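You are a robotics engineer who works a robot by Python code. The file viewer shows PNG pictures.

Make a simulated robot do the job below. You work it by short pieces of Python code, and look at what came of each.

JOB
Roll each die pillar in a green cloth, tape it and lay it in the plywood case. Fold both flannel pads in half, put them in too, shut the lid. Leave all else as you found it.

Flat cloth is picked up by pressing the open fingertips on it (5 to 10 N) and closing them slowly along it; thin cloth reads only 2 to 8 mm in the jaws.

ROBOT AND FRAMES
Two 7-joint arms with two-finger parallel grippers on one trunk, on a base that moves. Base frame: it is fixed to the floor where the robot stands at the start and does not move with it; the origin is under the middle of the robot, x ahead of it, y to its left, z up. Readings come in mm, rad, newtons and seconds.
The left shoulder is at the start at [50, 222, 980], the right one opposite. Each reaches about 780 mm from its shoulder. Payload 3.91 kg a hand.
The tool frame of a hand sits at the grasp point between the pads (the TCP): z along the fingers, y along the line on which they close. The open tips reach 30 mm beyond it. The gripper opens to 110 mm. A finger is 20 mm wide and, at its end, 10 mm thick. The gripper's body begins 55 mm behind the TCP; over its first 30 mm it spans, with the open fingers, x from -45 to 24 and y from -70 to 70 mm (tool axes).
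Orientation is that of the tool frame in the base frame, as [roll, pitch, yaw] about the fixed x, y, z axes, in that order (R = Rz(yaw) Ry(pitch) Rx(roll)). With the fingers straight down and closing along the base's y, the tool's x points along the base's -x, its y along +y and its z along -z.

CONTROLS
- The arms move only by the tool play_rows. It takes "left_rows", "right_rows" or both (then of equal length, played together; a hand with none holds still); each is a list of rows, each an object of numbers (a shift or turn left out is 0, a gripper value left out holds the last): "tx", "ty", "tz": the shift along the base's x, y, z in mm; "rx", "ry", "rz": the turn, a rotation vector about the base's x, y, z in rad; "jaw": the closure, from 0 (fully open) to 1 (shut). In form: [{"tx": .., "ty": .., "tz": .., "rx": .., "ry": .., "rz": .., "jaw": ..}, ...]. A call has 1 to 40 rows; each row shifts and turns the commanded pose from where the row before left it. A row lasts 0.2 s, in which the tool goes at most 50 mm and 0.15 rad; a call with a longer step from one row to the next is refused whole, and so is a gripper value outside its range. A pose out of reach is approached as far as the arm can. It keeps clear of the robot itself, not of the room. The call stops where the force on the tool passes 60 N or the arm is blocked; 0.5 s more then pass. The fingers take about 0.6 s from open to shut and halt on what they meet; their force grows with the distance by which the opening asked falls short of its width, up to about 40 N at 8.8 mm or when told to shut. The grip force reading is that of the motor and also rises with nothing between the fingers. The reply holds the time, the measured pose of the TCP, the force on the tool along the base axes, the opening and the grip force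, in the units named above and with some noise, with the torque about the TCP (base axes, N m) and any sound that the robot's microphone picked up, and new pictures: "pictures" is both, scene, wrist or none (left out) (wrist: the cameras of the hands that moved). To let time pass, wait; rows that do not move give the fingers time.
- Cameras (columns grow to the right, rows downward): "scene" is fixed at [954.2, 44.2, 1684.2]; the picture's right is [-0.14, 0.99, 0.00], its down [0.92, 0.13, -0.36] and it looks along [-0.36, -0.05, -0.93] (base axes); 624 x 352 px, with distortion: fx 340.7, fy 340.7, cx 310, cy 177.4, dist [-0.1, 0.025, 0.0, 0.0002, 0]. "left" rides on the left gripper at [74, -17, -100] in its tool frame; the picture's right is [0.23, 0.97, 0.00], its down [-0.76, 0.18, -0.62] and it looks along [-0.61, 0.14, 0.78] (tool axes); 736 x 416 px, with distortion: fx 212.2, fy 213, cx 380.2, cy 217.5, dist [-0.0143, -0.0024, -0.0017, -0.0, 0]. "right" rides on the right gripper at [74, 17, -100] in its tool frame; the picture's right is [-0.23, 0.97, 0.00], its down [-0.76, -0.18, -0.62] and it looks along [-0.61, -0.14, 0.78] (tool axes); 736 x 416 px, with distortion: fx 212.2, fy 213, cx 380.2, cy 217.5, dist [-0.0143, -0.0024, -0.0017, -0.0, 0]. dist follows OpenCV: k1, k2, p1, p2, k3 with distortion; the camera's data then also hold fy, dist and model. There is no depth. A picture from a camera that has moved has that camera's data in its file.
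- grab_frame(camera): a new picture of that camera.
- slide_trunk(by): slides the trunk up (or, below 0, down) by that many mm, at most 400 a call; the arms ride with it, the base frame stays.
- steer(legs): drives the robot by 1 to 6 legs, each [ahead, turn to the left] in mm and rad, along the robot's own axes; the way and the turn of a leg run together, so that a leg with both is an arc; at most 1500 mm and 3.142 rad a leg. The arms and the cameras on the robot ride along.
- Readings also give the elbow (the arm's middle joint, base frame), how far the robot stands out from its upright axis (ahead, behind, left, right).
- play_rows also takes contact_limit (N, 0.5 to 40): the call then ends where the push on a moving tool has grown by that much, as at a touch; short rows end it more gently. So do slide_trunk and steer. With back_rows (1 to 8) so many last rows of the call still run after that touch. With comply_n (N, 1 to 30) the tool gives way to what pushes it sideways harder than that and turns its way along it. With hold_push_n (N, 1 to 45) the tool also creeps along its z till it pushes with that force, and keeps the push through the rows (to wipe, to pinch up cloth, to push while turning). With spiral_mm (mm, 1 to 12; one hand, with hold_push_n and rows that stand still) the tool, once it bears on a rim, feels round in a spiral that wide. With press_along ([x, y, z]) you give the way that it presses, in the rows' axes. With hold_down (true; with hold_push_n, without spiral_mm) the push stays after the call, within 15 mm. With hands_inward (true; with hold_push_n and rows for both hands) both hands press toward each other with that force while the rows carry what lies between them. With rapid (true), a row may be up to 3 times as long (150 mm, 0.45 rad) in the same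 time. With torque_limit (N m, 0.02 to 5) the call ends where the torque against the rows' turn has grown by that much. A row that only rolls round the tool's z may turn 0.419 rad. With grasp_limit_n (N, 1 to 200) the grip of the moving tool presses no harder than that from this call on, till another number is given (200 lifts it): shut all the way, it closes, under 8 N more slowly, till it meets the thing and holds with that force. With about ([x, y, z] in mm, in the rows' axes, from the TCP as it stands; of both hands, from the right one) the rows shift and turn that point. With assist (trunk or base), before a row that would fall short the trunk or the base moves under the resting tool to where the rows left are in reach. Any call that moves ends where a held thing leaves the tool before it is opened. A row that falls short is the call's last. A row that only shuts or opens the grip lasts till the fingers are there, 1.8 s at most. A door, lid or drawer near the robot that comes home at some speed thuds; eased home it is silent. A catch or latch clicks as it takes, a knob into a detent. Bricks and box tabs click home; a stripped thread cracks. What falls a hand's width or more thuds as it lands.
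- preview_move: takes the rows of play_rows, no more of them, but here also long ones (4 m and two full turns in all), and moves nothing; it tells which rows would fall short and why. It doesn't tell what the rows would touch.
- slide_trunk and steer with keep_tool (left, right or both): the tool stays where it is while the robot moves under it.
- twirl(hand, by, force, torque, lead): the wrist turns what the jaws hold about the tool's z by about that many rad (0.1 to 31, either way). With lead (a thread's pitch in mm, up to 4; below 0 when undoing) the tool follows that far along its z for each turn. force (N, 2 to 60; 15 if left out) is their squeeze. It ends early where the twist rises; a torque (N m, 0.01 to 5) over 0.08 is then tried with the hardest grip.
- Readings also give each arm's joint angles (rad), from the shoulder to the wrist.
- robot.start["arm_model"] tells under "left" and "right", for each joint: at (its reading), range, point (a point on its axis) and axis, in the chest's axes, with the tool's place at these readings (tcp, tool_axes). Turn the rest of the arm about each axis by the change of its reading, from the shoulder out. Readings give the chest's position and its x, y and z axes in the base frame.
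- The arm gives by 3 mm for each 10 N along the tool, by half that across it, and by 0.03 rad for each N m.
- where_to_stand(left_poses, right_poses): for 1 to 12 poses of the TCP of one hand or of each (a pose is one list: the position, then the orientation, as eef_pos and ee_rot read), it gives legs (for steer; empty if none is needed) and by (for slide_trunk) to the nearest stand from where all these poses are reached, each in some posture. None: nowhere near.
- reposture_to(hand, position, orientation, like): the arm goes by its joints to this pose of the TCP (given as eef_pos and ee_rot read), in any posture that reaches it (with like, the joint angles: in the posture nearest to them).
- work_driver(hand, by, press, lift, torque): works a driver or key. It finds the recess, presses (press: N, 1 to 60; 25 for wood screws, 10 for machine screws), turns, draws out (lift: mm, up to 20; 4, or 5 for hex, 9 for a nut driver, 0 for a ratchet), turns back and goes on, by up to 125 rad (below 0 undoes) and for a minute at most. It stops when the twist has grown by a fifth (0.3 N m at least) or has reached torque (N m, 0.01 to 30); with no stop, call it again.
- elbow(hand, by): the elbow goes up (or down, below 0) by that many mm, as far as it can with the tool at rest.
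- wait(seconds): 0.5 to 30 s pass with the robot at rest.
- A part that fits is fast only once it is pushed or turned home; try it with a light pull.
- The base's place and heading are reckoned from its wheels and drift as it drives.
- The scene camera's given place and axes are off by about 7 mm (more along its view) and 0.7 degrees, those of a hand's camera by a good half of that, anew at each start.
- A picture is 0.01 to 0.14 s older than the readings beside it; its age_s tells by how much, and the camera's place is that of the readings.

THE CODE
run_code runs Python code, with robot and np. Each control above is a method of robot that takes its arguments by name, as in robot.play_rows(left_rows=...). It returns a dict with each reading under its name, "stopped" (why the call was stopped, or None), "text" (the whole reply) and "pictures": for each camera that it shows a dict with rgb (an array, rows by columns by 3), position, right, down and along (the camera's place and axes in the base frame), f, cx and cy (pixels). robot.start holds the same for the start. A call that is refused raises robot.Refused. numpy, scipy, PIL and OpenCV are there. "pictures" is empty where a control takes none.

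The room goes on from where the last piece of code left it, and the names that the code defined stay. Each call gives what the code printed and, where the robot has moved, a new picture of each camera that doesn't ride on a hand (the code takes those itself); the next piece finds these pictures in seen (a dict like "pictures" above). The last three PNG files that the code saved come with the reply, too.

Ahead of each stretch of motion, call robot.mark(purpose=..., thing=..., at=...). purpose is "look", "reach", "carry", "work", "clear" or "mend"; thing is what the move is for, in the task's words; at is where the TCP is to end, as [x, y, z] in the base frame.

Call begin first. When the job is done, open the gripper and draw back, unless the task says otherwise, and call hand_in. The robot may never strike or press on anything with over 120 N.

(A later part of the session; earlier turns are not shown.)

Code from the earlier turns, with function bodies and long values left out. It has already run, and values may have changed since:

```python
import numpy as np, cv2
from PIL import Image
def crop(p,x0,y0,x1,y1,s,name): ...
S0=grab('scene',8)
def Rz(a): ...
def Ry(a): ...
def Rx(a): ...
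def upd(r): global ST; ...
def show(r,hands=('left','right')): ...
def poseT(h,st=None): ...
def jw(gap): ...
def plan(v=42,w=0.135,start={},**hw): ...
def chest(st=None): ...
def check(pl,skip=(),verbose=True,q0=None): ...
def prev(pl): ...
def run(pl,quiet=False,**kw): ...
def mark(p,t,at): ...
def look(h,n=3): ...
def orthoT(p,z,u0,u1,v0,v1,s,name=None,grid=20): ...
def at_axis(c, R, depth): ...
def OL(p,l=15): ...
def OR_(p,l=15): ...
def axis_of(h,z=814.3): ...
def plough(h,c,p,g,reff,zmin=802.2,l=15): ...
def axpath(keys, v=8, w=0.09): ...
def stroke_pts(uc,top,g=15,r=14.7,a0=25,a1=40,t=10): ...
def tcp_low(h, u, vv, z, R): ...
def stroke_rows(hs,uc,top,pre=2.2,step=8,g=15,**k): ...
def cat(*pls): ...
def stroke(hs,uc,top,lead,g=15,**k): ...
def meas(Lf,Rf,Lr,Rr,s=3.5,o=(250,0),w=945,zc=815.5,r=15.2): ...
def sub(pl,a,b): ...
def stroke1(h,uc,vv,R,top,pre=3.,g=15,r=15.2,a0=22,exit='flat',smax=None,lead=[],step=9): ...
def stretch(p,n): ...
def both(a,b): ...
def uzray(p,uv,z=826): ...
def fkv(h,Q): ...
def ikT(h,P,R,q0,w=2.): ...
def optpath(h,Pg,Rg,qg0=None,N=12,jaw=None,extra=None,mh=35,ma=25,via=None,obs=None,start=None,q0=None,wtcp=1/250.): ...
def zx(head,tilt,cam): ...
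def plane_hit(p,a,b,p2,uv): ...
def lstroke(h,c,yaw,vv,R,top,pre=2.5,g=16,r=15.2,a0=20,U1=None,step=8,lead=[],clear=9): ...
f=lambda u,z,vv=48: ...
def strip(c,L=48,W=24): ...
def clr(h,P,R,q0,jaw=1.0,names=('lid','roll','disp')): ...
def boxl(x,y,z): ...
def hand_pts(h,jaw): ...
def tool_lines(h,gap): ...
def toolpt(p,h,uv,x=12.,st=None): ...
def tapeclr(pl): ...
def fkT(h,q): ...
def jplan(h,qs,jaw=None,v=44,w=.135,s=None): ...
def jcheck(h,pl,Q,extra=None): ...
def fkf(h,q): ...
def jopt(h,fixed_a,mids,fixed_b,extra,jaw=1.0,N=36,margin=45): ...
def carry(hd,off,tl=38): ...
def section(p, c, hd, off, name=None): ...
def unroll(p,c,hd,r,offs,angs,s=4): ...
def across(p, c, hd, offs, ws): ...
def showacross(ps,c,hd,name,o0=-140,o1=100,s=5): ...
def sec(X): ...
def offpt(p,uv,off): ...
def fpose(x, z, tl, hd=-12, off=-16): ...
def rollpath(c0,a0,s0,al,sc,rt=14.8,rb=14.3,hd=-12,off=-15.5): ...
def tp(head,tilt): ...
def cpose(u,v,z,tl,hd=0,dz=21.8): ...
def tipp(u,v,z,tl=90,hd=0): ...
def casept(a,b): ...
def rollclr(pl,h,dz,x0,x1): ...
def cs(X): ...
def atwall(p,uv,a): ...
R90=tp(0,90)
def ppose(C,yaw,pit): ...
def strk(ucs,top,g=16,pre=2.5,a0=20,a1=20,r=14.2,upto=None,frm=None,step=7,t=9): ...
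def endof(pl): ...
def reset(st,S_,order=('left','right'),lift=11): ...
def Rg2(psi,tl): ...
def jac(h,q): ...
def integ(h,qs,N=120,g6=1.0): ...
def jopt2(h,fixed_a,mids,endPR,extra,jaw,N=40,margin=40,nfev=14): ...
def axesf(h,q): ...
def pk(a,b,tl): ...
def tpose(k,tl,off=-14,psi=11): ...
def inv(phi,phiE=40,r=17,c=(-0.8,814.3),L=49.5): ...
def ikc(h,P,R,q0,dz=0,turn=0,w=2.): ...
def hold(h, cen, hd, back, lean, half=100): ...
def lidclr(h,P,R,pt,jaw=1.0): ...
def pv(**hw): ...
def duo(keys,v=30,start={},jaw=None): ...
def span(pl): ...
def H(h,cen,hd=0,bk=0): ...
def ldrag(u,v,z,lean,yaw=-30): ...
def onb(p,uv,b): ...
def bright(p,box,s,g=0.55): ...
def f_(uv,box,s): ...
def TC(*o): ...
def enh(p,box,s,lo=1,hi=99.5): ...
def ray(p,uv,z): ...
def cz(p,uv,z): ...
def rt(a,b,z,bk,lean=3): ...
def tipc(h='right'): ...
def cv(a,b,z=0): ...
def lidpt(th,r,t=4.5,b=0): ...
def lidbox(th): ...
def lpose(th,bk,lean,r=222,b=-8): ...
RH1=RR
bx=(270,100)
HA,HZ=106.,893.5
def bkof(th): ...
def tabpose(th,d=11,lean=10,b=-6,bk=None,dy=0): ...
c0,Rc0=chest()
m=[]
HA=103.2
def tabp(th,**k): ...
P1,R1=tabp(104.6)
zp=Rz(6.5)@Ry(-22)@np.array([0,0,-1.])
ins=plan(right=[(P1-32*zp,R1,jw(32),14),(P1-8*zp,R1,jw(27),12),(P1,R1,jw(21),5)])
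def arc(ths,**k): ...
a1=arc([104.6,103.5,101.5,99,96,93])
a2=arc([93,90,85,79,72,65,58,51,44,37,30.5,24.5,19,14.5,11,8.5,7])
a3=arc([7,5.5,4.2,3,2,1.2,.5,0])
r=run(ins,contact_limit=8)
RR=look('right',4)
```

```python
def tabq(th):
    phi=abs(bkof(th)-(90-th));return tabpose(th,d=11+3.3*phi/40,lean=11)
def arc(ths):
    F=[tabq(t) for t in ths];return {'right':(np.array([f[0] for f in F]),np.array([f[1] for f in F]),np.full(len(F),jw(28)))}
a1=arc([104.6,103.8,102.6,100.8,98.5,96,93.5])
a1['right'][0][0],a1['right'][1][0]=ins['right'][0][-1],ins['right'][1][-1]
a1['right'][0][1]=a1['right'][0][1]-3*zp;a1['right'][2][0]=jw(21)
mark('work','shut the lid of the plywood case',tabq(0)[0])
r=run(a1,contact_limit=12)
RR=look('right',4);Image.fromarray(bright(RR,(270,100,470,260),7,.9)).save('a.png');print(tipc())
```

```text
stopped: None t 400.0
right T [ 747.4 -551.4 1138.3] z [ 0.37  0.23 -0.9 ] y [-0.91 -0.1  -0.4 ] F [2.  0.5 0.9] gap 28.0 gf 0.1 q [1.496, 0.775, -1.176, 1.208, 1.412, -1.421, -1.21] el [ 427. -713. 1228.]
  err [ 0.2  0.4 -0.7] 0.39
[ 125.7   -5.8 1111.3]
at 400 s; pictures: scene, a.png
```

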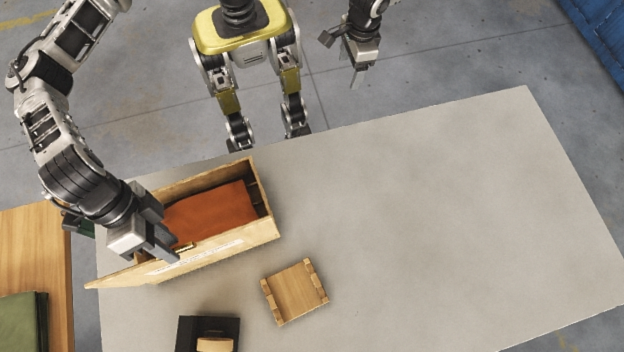

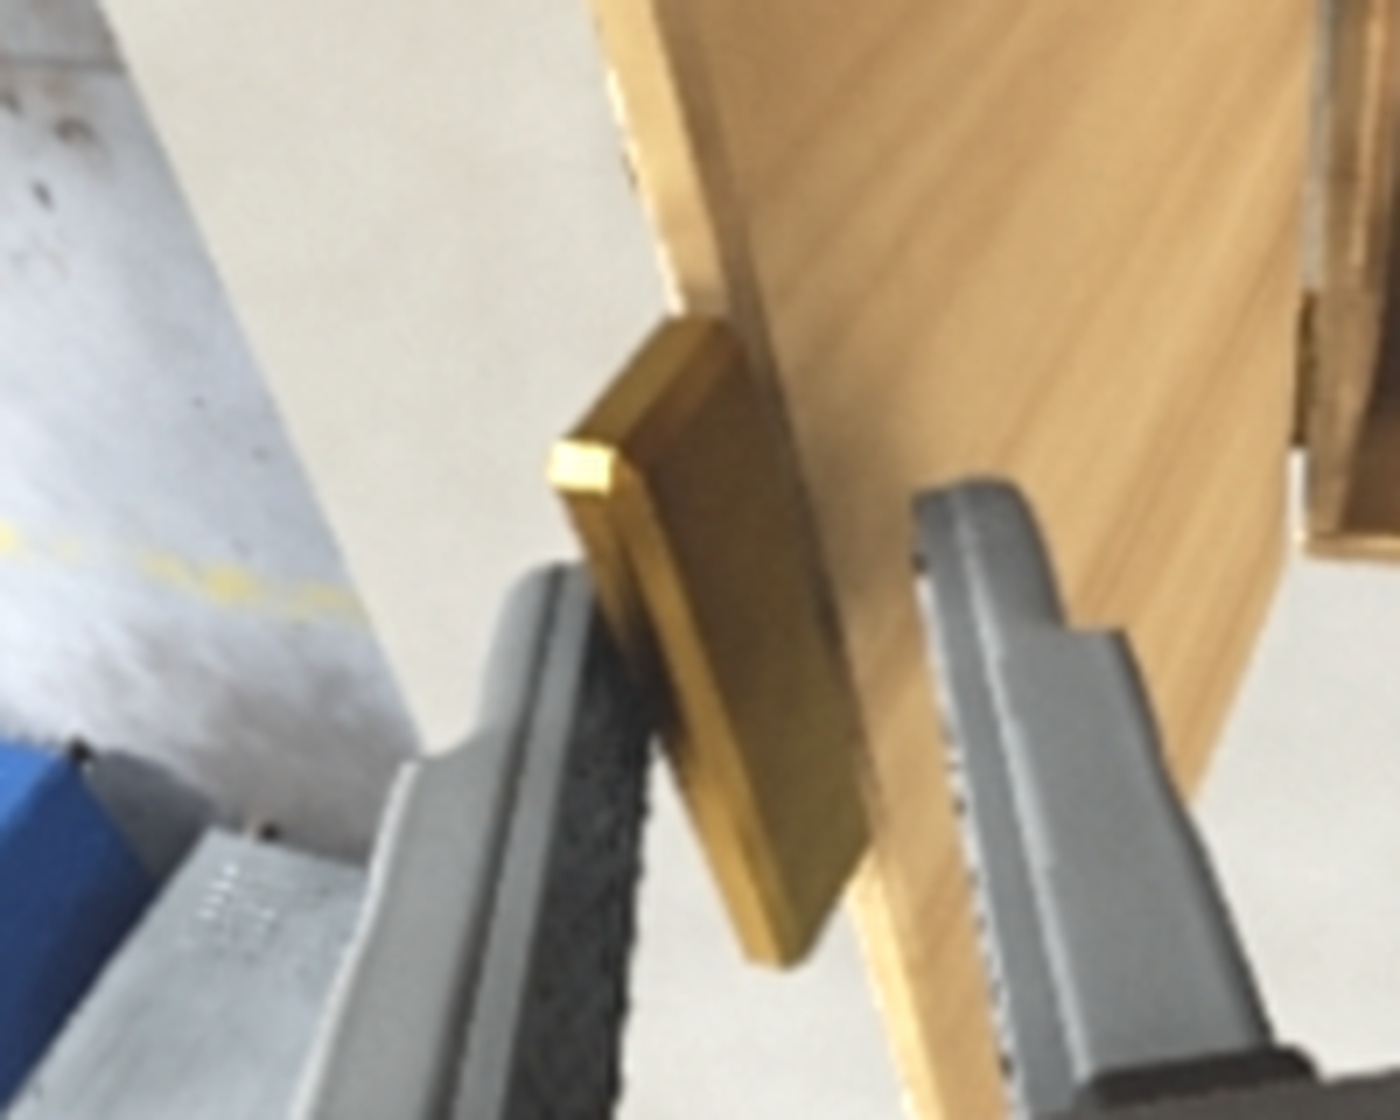

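```python
a2=arc([93.5,91,87,82,76,70,64,58,52,46,41,37,35])
prev(a2)
r=run(a2)
RR=look('right',4);Image.fromarray(bright(RR,(270,100,470,260),7,.9)).save('a.png');print(tipc())
```

```text
every row is in reach
stopped: None t 402.7
right T [ 541.3 -574.8 1045.9] z [ 0.6   0.26 -0.76] y [-0.77 -0.09 -0.64] F [-0.8  0.9  1.5] gap 28.3 gf 0.3 q [1.073, 1.557, -1.272, 2.344, 0.991, -0.831, -0.646] el [ 237. -837. 1232.]
  err [-0.   0.5 -0.7] 0.25
[ -74.8   -5.4 1023.2]
at 403 s; pictures: scene, a.png
```

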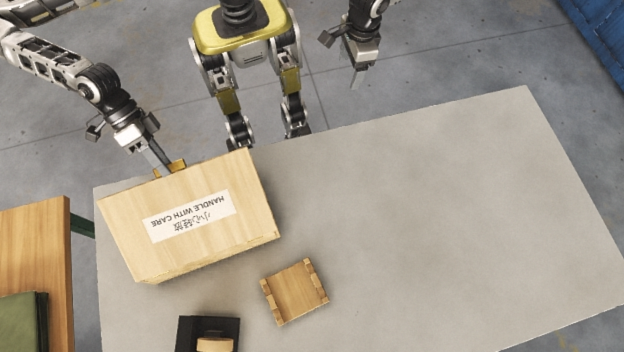

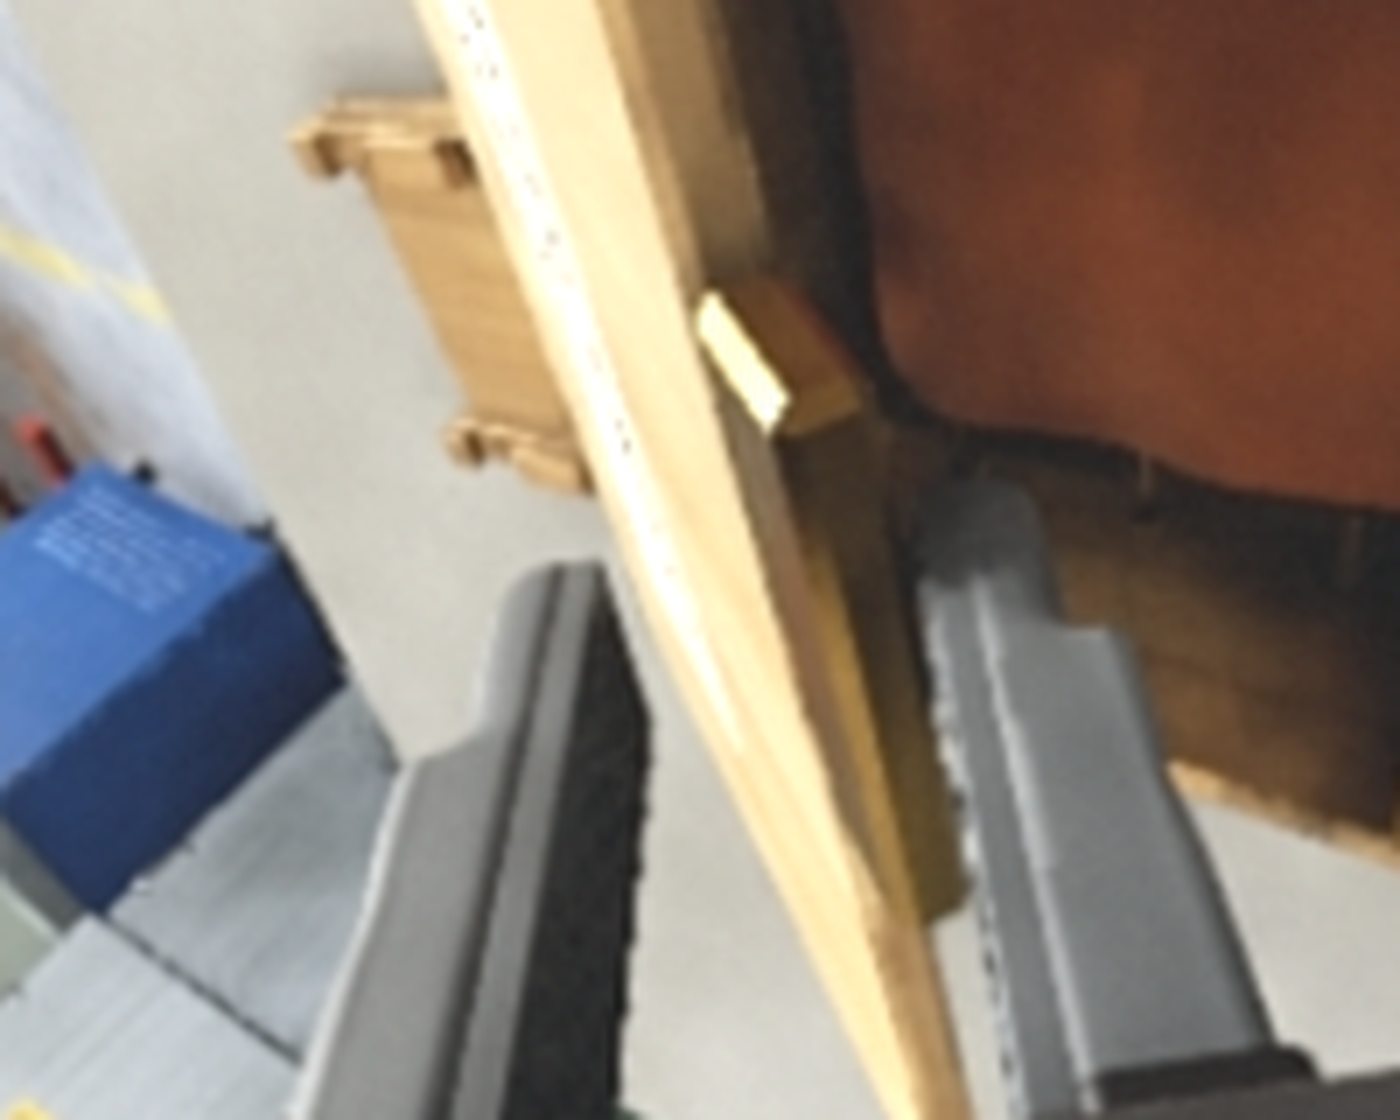

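```python
def tabcheck(pts):
    P,R=poseT('right')
    for nm,uv,b in pts:
        X=onb(RR,f_(uv,bx,7),b);rel=np.array([X[0]-HA,X[2]-HZ])
        Xm=np.r_[casept(X[0],-6),X[2]];t=R.T@(Xm-P)
        print(nm,X,'r %.1f ang %.1f'%(np.linalg.norm(rel),np.degrees(np.arctan2(rel[1],-rel[0]))),'tool',t.round(1))
tabcheck((('R outer top',(778,432),-35),('R outer bottom',(868,402),-35),('L outer bottom',(968,900),35),('L outer top',(928,925),35),('R base top',(700,300),-35)))
```

```text
R outer top [ -88.1  -35.  1030.2] r 235.1 ang 35.5 tool [-2.1  5.8 16.3]
R outer bottom [ -92.7  -35.  1024.6] r 235.7 ang 33.8 tool [-1.8 12.9 17.7]
L outer bottom [ -89.6   35.  1021. ] r 231.1 ang 33.5 tool [-0.9 12.8 22.3]
L outer top [ -87.4   35.  1026.1] r 232.2 ang 34.8 tool [-1.4  7.8 19.9]
R base top [ -69.7  -35.  1017.3] r 212.7 ang 35.6 tool [ 2.1 -0.2 37.6]
at 403 s; pictures: none, as the robot has not moved
```

```python
a3=arc([35,33,29.5,25.5,21.5,17.5,14,11,8.5,6.8,5.8])
check(a3,skip=('lid',));prev(a3)
r=run(a3)
RR=look('right',4);Image.fromarray(bright(RR,(270,100,470,260),7,.8)).save('a.png');print(tipc())
```

```text
right rows 10 ikerr 0.0 q [ 0.79  1.54 -1.58  2.32 -0.11 -0.6   0.08] elbow [ 235. -837. 1217.] {('front', 'hand'): (20, 10)}
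every row is in reach
stopped: None t 405.0
right T [ 499.7 -580.1  937. ] z [ 0.7   0.28 -0.66] y [-0.66 -0.07 -0.74] F [-1.5  1.2  1.7] gap 28.3 gf 0.6 q [0.766, 1.538, -1.557, 2.32, -0.106, -0.588, 0.08] el [ 234. -837. 1217.]
  err [ 0.1 -0.1 -0.9] 0.24
[-113.6   -6.   917.4]
at 405 s; pictures: scene, a.png
```

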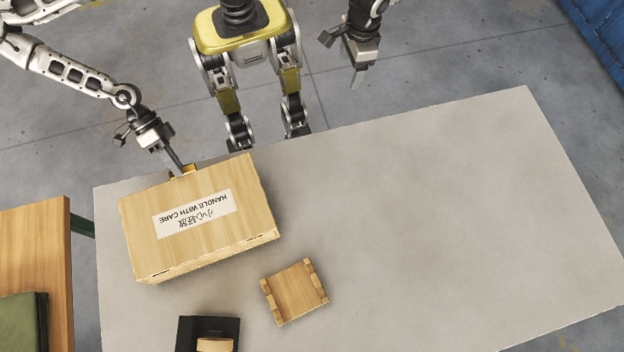

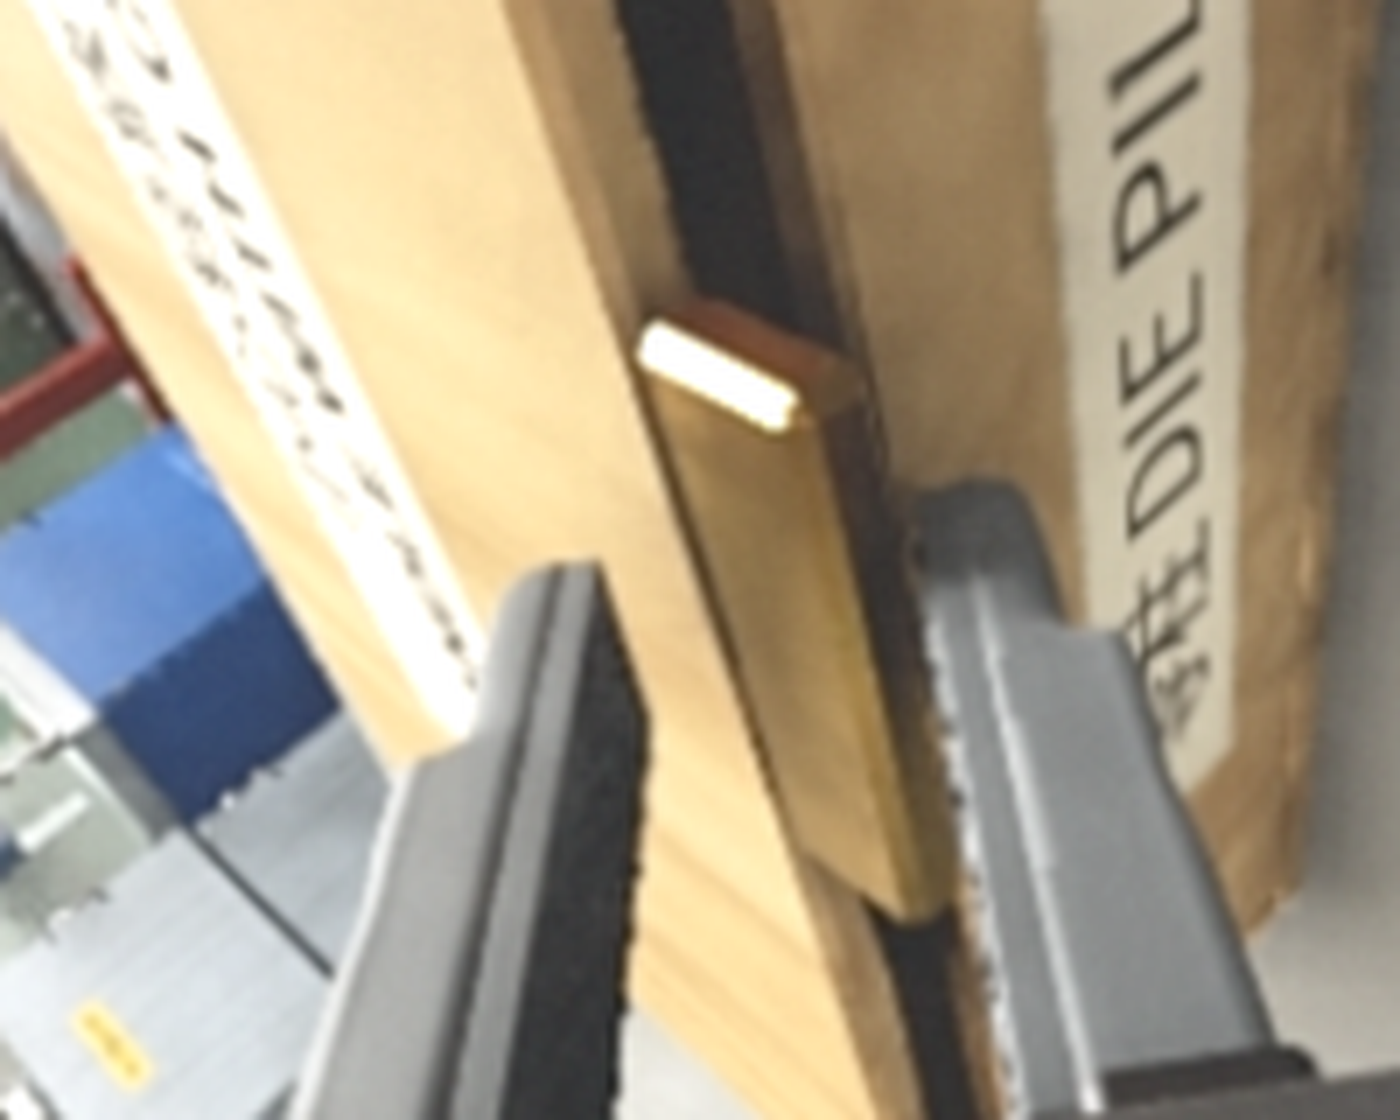

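```python
a4=arc([5.8,4.9,4,3.1,2.3,1.5,.8,.1,-.6,-1.2,-1.8,-2.4])
prev(a4)
r=run(a4,contact_limit=10);print([l for l in r['text'].split('\n') if 'sound' in l or 'click' in l or 'thud' in l or 'heard' in l])
RR=look('right',4);Image.fromarray(bright(RR,(270,100,470,260),7,.8)).save('a.png');print(tipc())
```

```text
every row is in reach
time: 407.7
left_eef_pos: [432.1, 61.1, 1061.9]
left_ee_rot: [3.135, -0.091, -1.176]
left_force: [0.5, 0.3, 1.2]
left_moment: [-0.06, 0.18, 0.01]
left_finger_gap: 78.4
left_gripper_force: 0.1
left_joint angles: [1.531, 1.002, -1.475, 2.224, -1.503, 1.555, -0.464]
left_elbow: [196.0, 250.0, 1233.0]
right_eef_pos: [684.1, -342.8, 915.0]
right_ee_rot: [-2.248, 0.122, -0.913]
right_force: [-0.4, 1.0, 5.6]
right_moment: [-0.21, 0.02, -0.29]
right_finger_gap: 28.3
right_gripper_force: 1.3
right_joint angles: [0.695, 1.484, -1.574, 2.257, -0.335, -0.606, 0.244]
right_elbow: [545.0, -677.0, 1202.0]
right joints allow a turn about the tool's z of: [2.793, -3.316]
trunk travel left (down, up): [-480.0, 2.0]
robot x, y, heading: [223.6, -265.1, 0.504]
stands out: [400.0, 290.0, 520.0, 580.0]
chest position: [223.2, -264.1, 1237.8]
chest axes: [[0.8729, 0.4878, 0.0003], [-0.4878, 0.8729, -0.0002], [-0.0003, 0.0, 1.0]]
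stopped in row 11 (right hand): the force on the tool changed by as much as was asked; the commanded pose now lies on the row's line, as far along as the tool got
stopped: stopped in row 11 (right hand): the force on the tool changed by as much as was asked; the commanded pose now lies on the row's line, as far along as the tool got t 407.7
right T [ 499.8 -579.4  915. ] z [ 0.73  0.28 -0.62] y [-0.63 -0.07 -0.77] F [0.  1.1 5.6] gap 28.3 gf 1.3 q [0.695, 1.484, -1.574, 2.257, -0.335, -0.606, 0.244] el [ 243. -834. 1202.]
  err [0.9 0.7 9.4] 0.67
[]
[-112.5   -5.4  896.3]
at 408 s; pictures: scene, a.png
```

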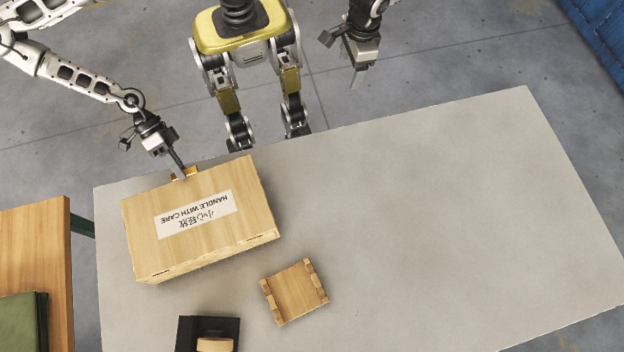

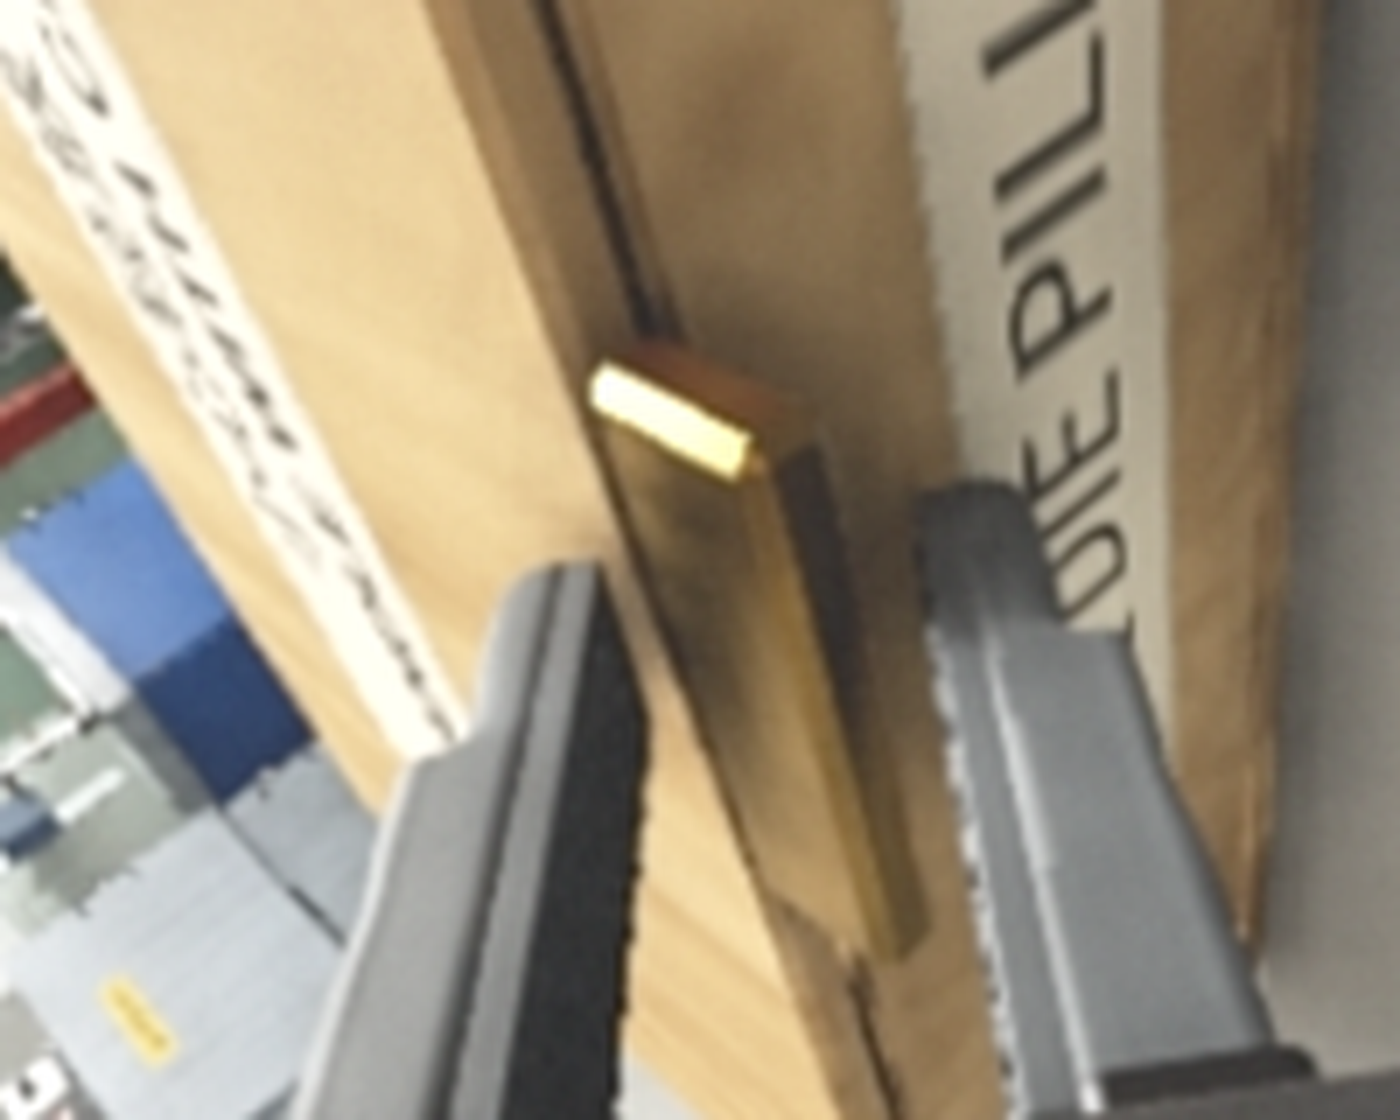

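```python
RR=look('right',8);Image.fromarray(RR['rgb']).resize((1472,832),Image.LANCZOS).save('a.png')
LL=look('left',8);Image.fromarray(LL['rgb']).resize((1472,832),Image.LANCZOS).save('b.png')
S=look('scene',12);crop(S,110,145,295,295,7,'c.png')
def ona(p,uv,a):
    A=cz(p,uv,900.);Bq=cz(p,uv,850.);t=(a-A[0])/(Bq[0]-A[0]);return (A+t*(Bq-A)).round(1)
for nm,uv in (('lid top edge',(470,100)),('gap top',(562,100)),('gap bottom',(585,100)),('wall chamfer',(612,100))):
    print(nm,ona(RR,f_(uv,bx,7),-107.5))
```

```text
lid top edge [-107.5  -59.1  905.9]
gap top [-107.5  -55.9  898.8]
gap bottom [-107.5  -55.   896.9]
wall chamfer [-107.5  -53.9  894.7]
at 408 s; pictures: a.png, b.png, c.png
```

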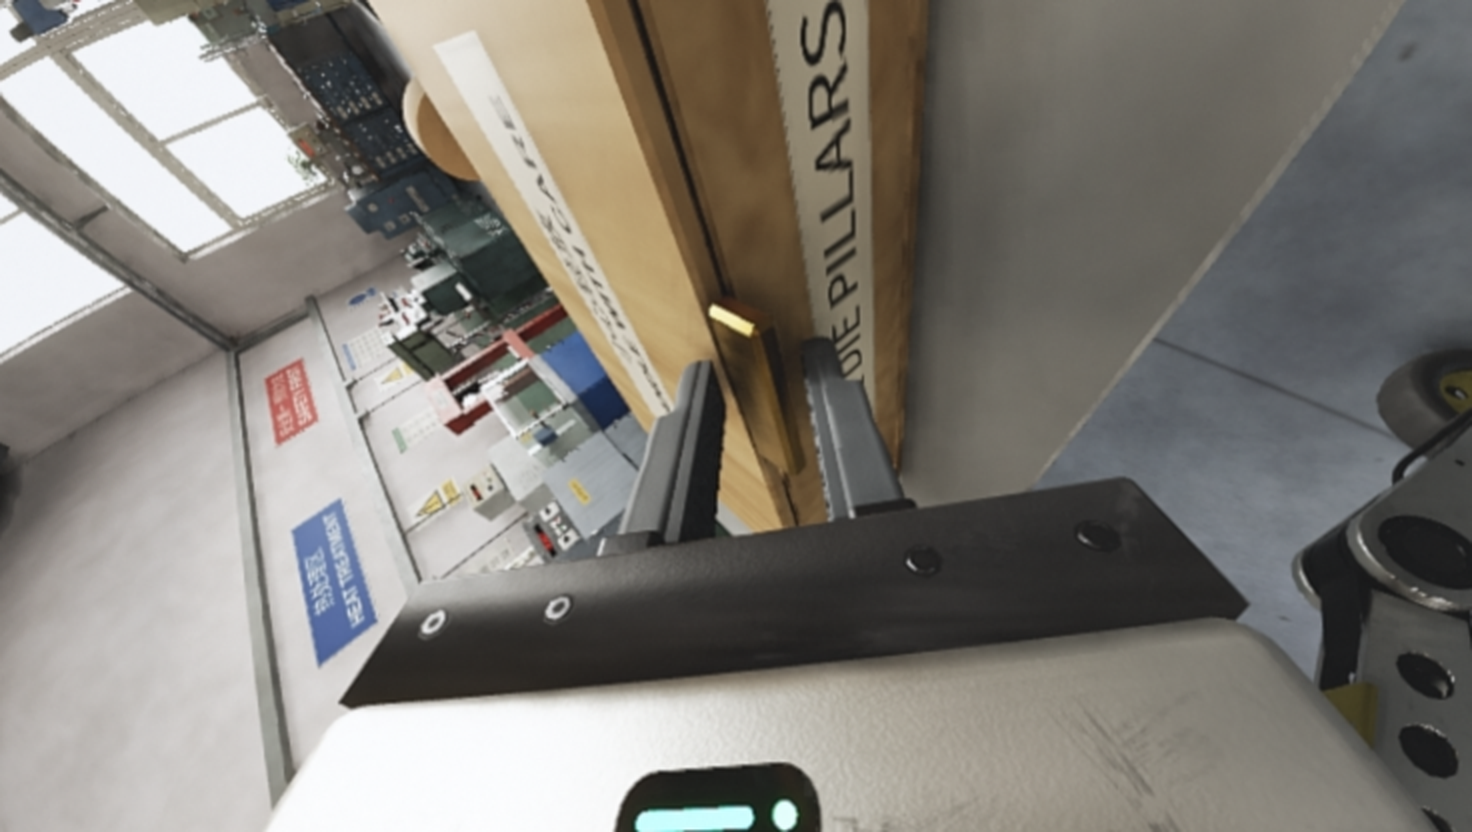

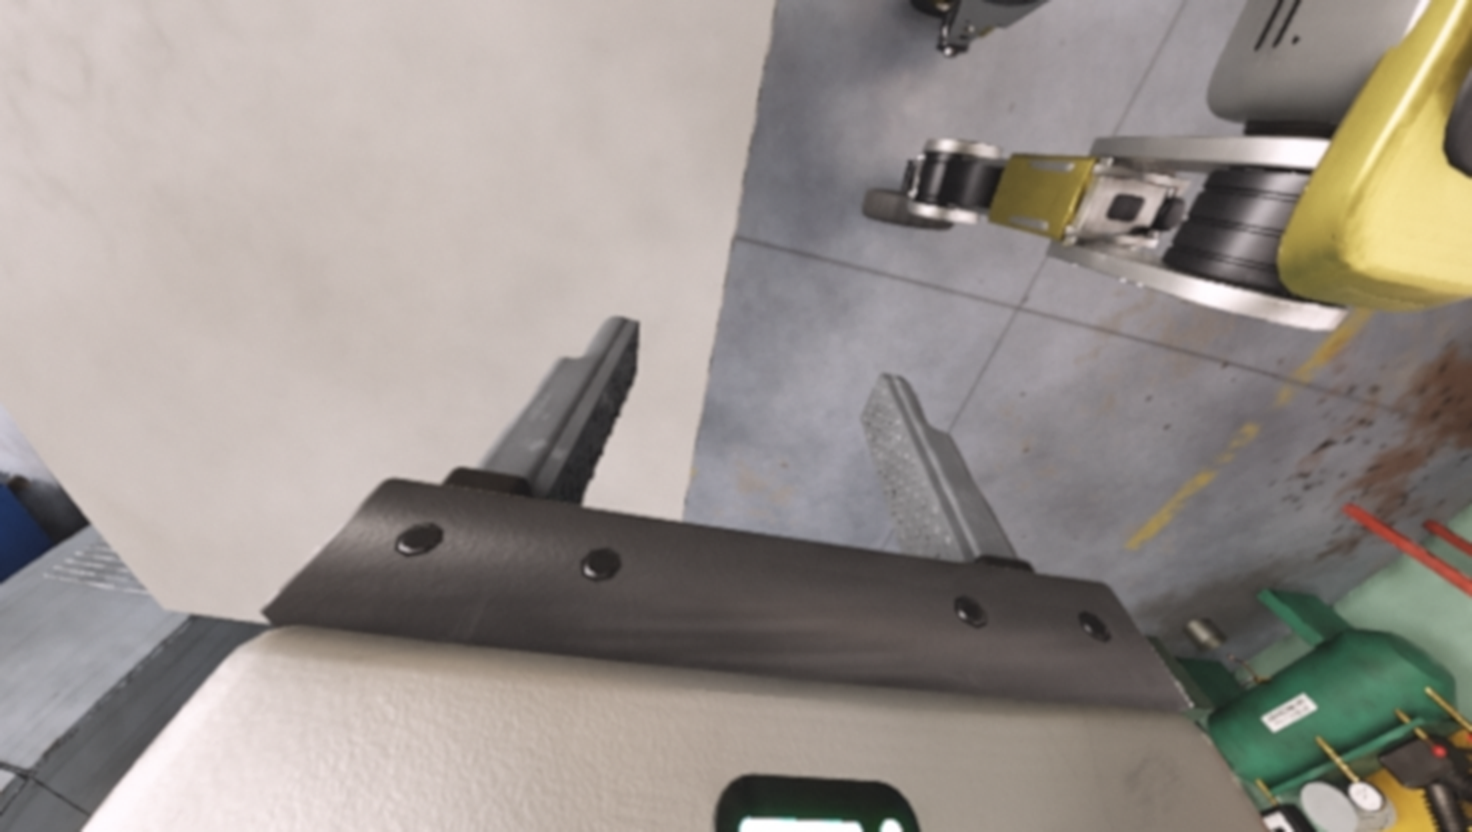

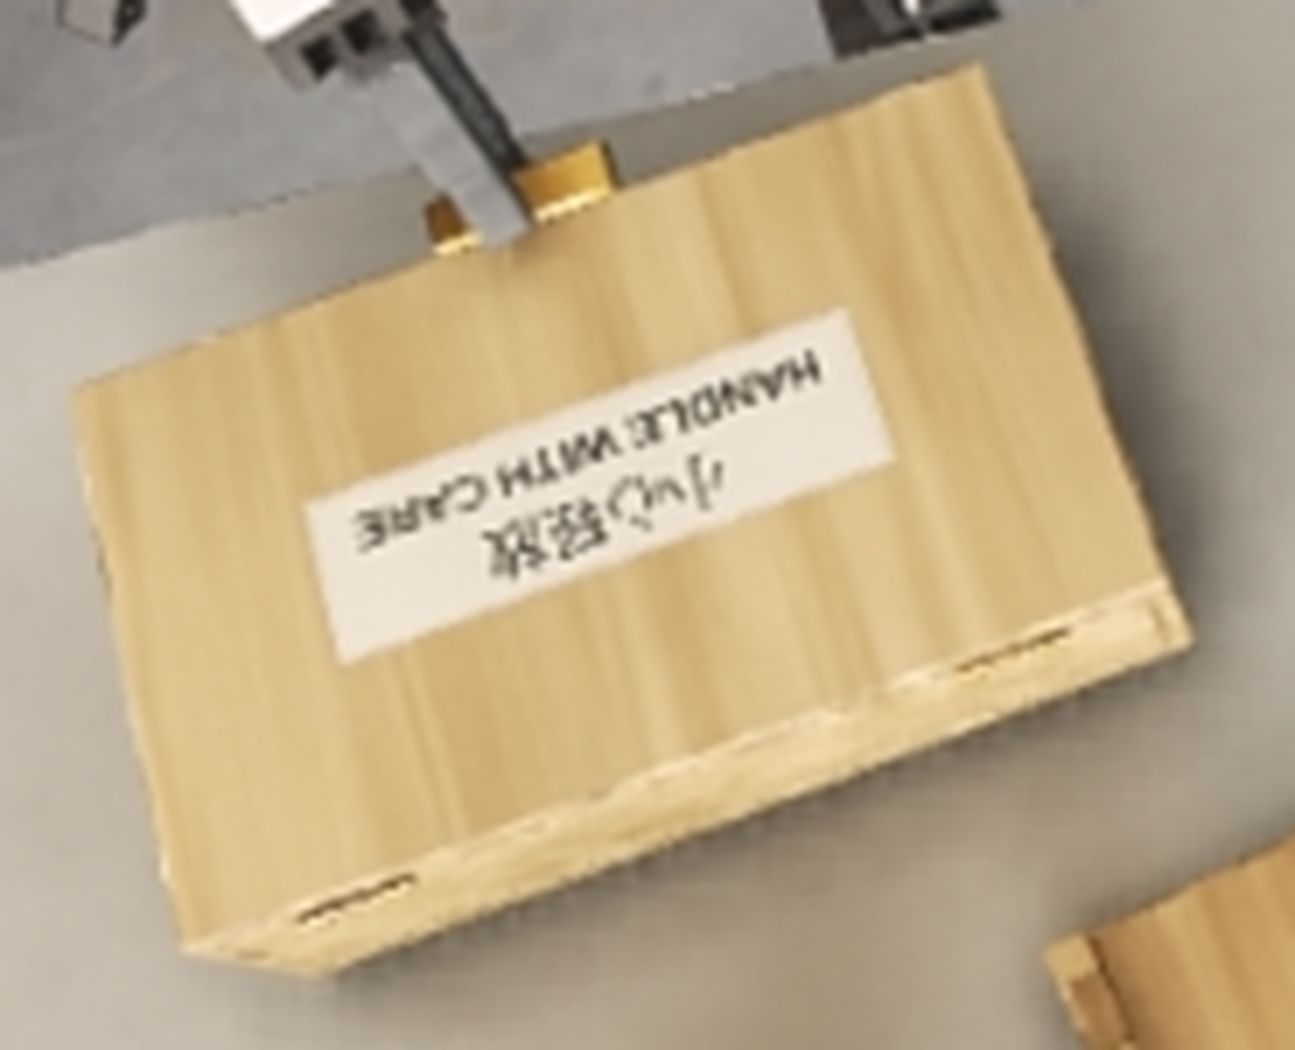

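```python
P,R=poseT('right')
pl=plan(right=[(P+cv(-4,0,4),R,jw(40),3),(P+cv(-32,-18,18),R,jw(60),16),(P+cv(-75,-110,50),Rz(6.5)@Ry(-40)@Rx(12)@R90,0.0,34)])
check(pl,skip=('lid',));prev(pl)
mark('clear','shut lid of the plywood case',pl['right'][0][-1])
r=run(pl)
S=look('scene',12)
Image.fromarray(np.vstack([S0['rgb'],S['rgb']])).resize((1248,1408),Image.LANCZOS).save('a.png')
RR=look('right',8);Image.fromarray(RR['rgb']).resize((1472,832),Image.LANCZOS).save('b.png')
```

```text
right rows 9 ikerr 0.0 q [ 0.6   2.   -1.47  2.27 -0.28 -0.07  0.32] elbow [ 154. -828. 1327.] {('front', 'hand'): (10, 0)}
every row is in reach
stopped: None t 410.1
right T [ 436.2 -697.4  964.3] z [ 0.59  0.28 -0.76] y [-0.77 -0.09 -0.63] F [0.2 0.7 1. ] gap 109.5 gf 0.0 q [0.579, 2.007, -1.457, 2.278, -0.236, -0.066, 0.284] el [ 155. -827. 1329.]
  err [-1.6 -0.2 -0.7] 0.68
at 410 s; pictures: scene, a.png, b.png
```

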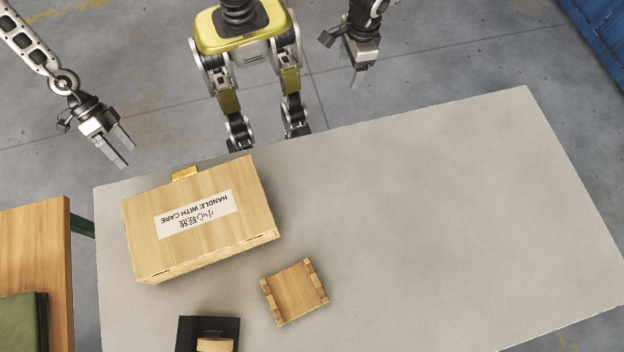

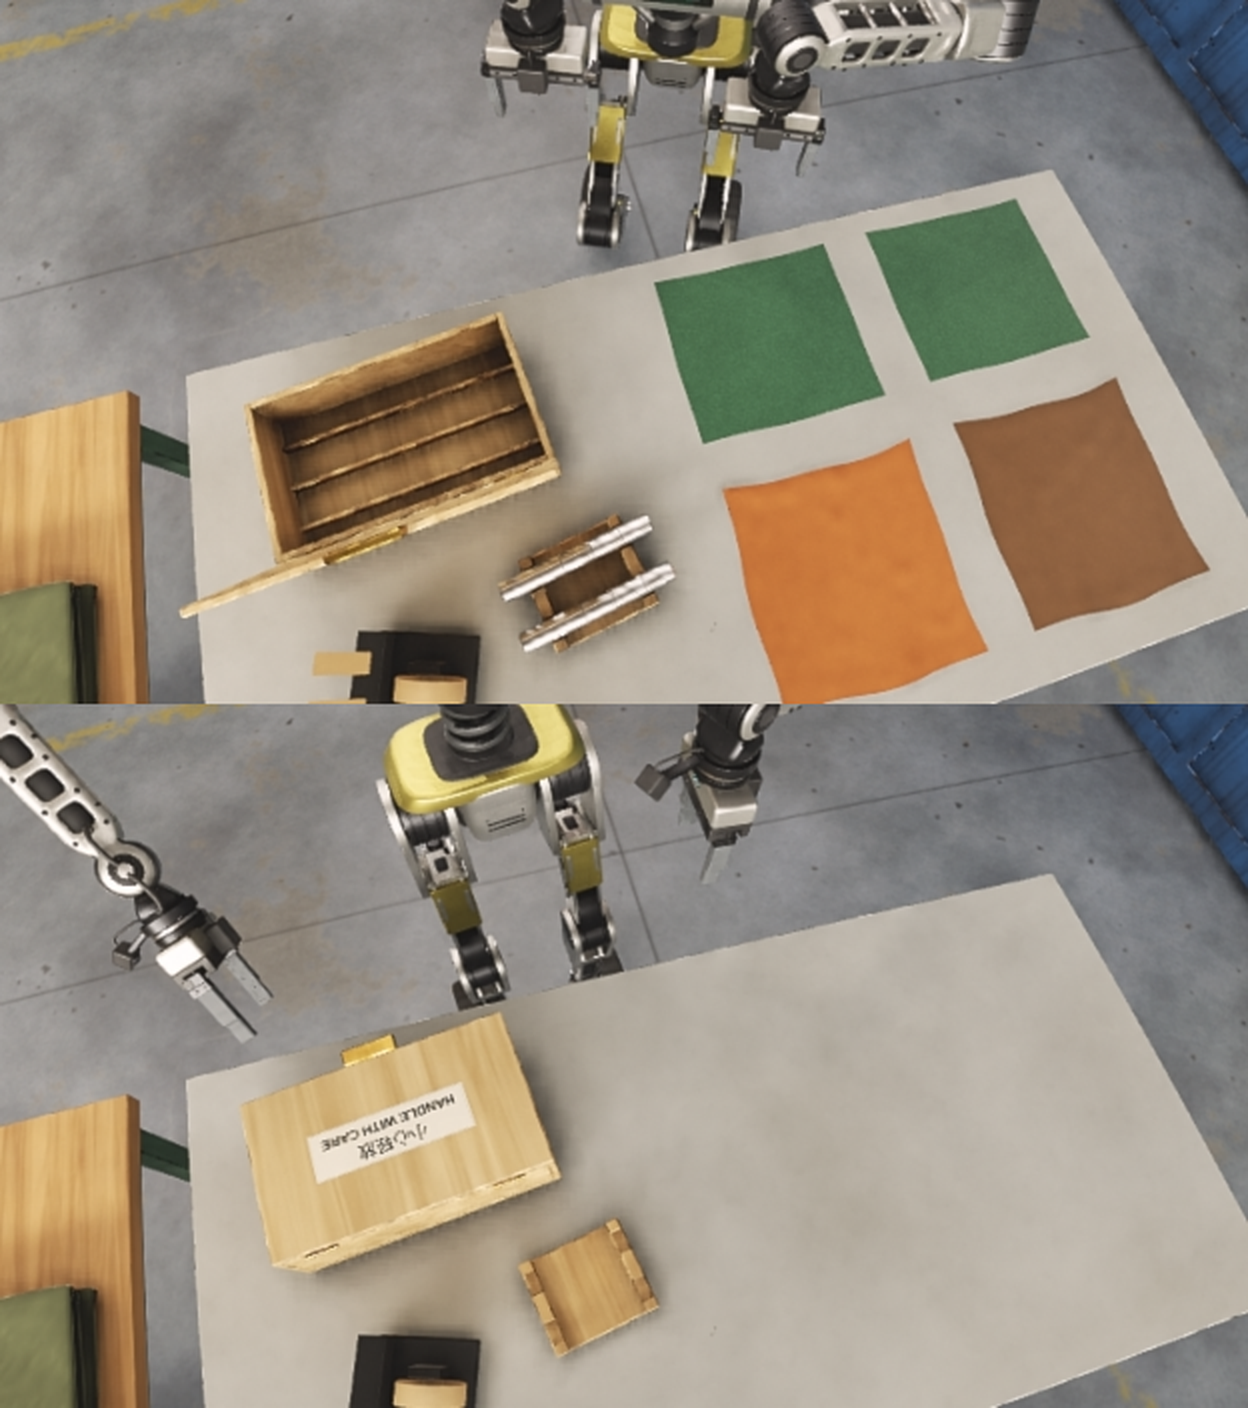

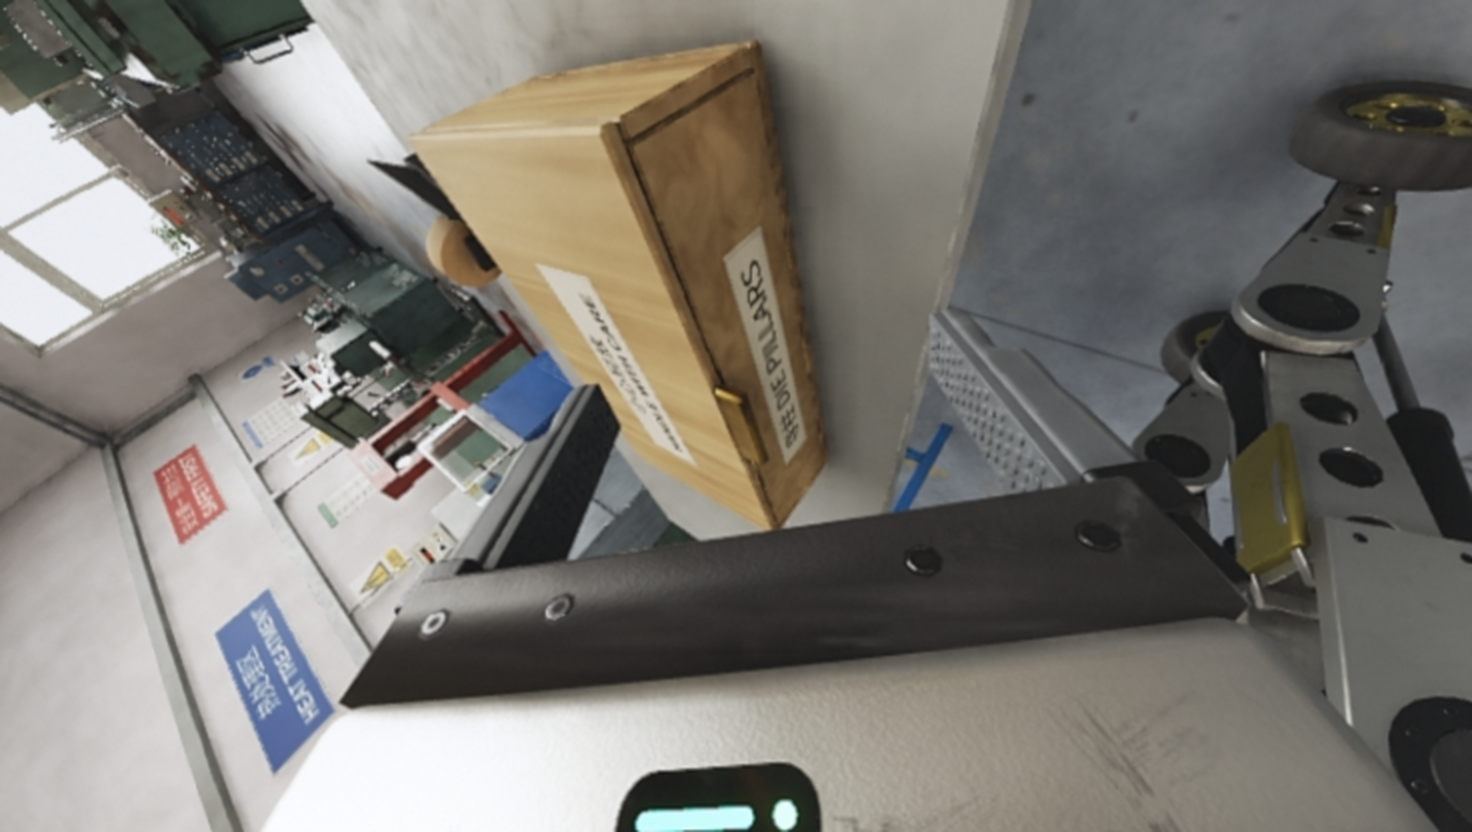

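Request:
hand_in()

```text
Handed in.
```

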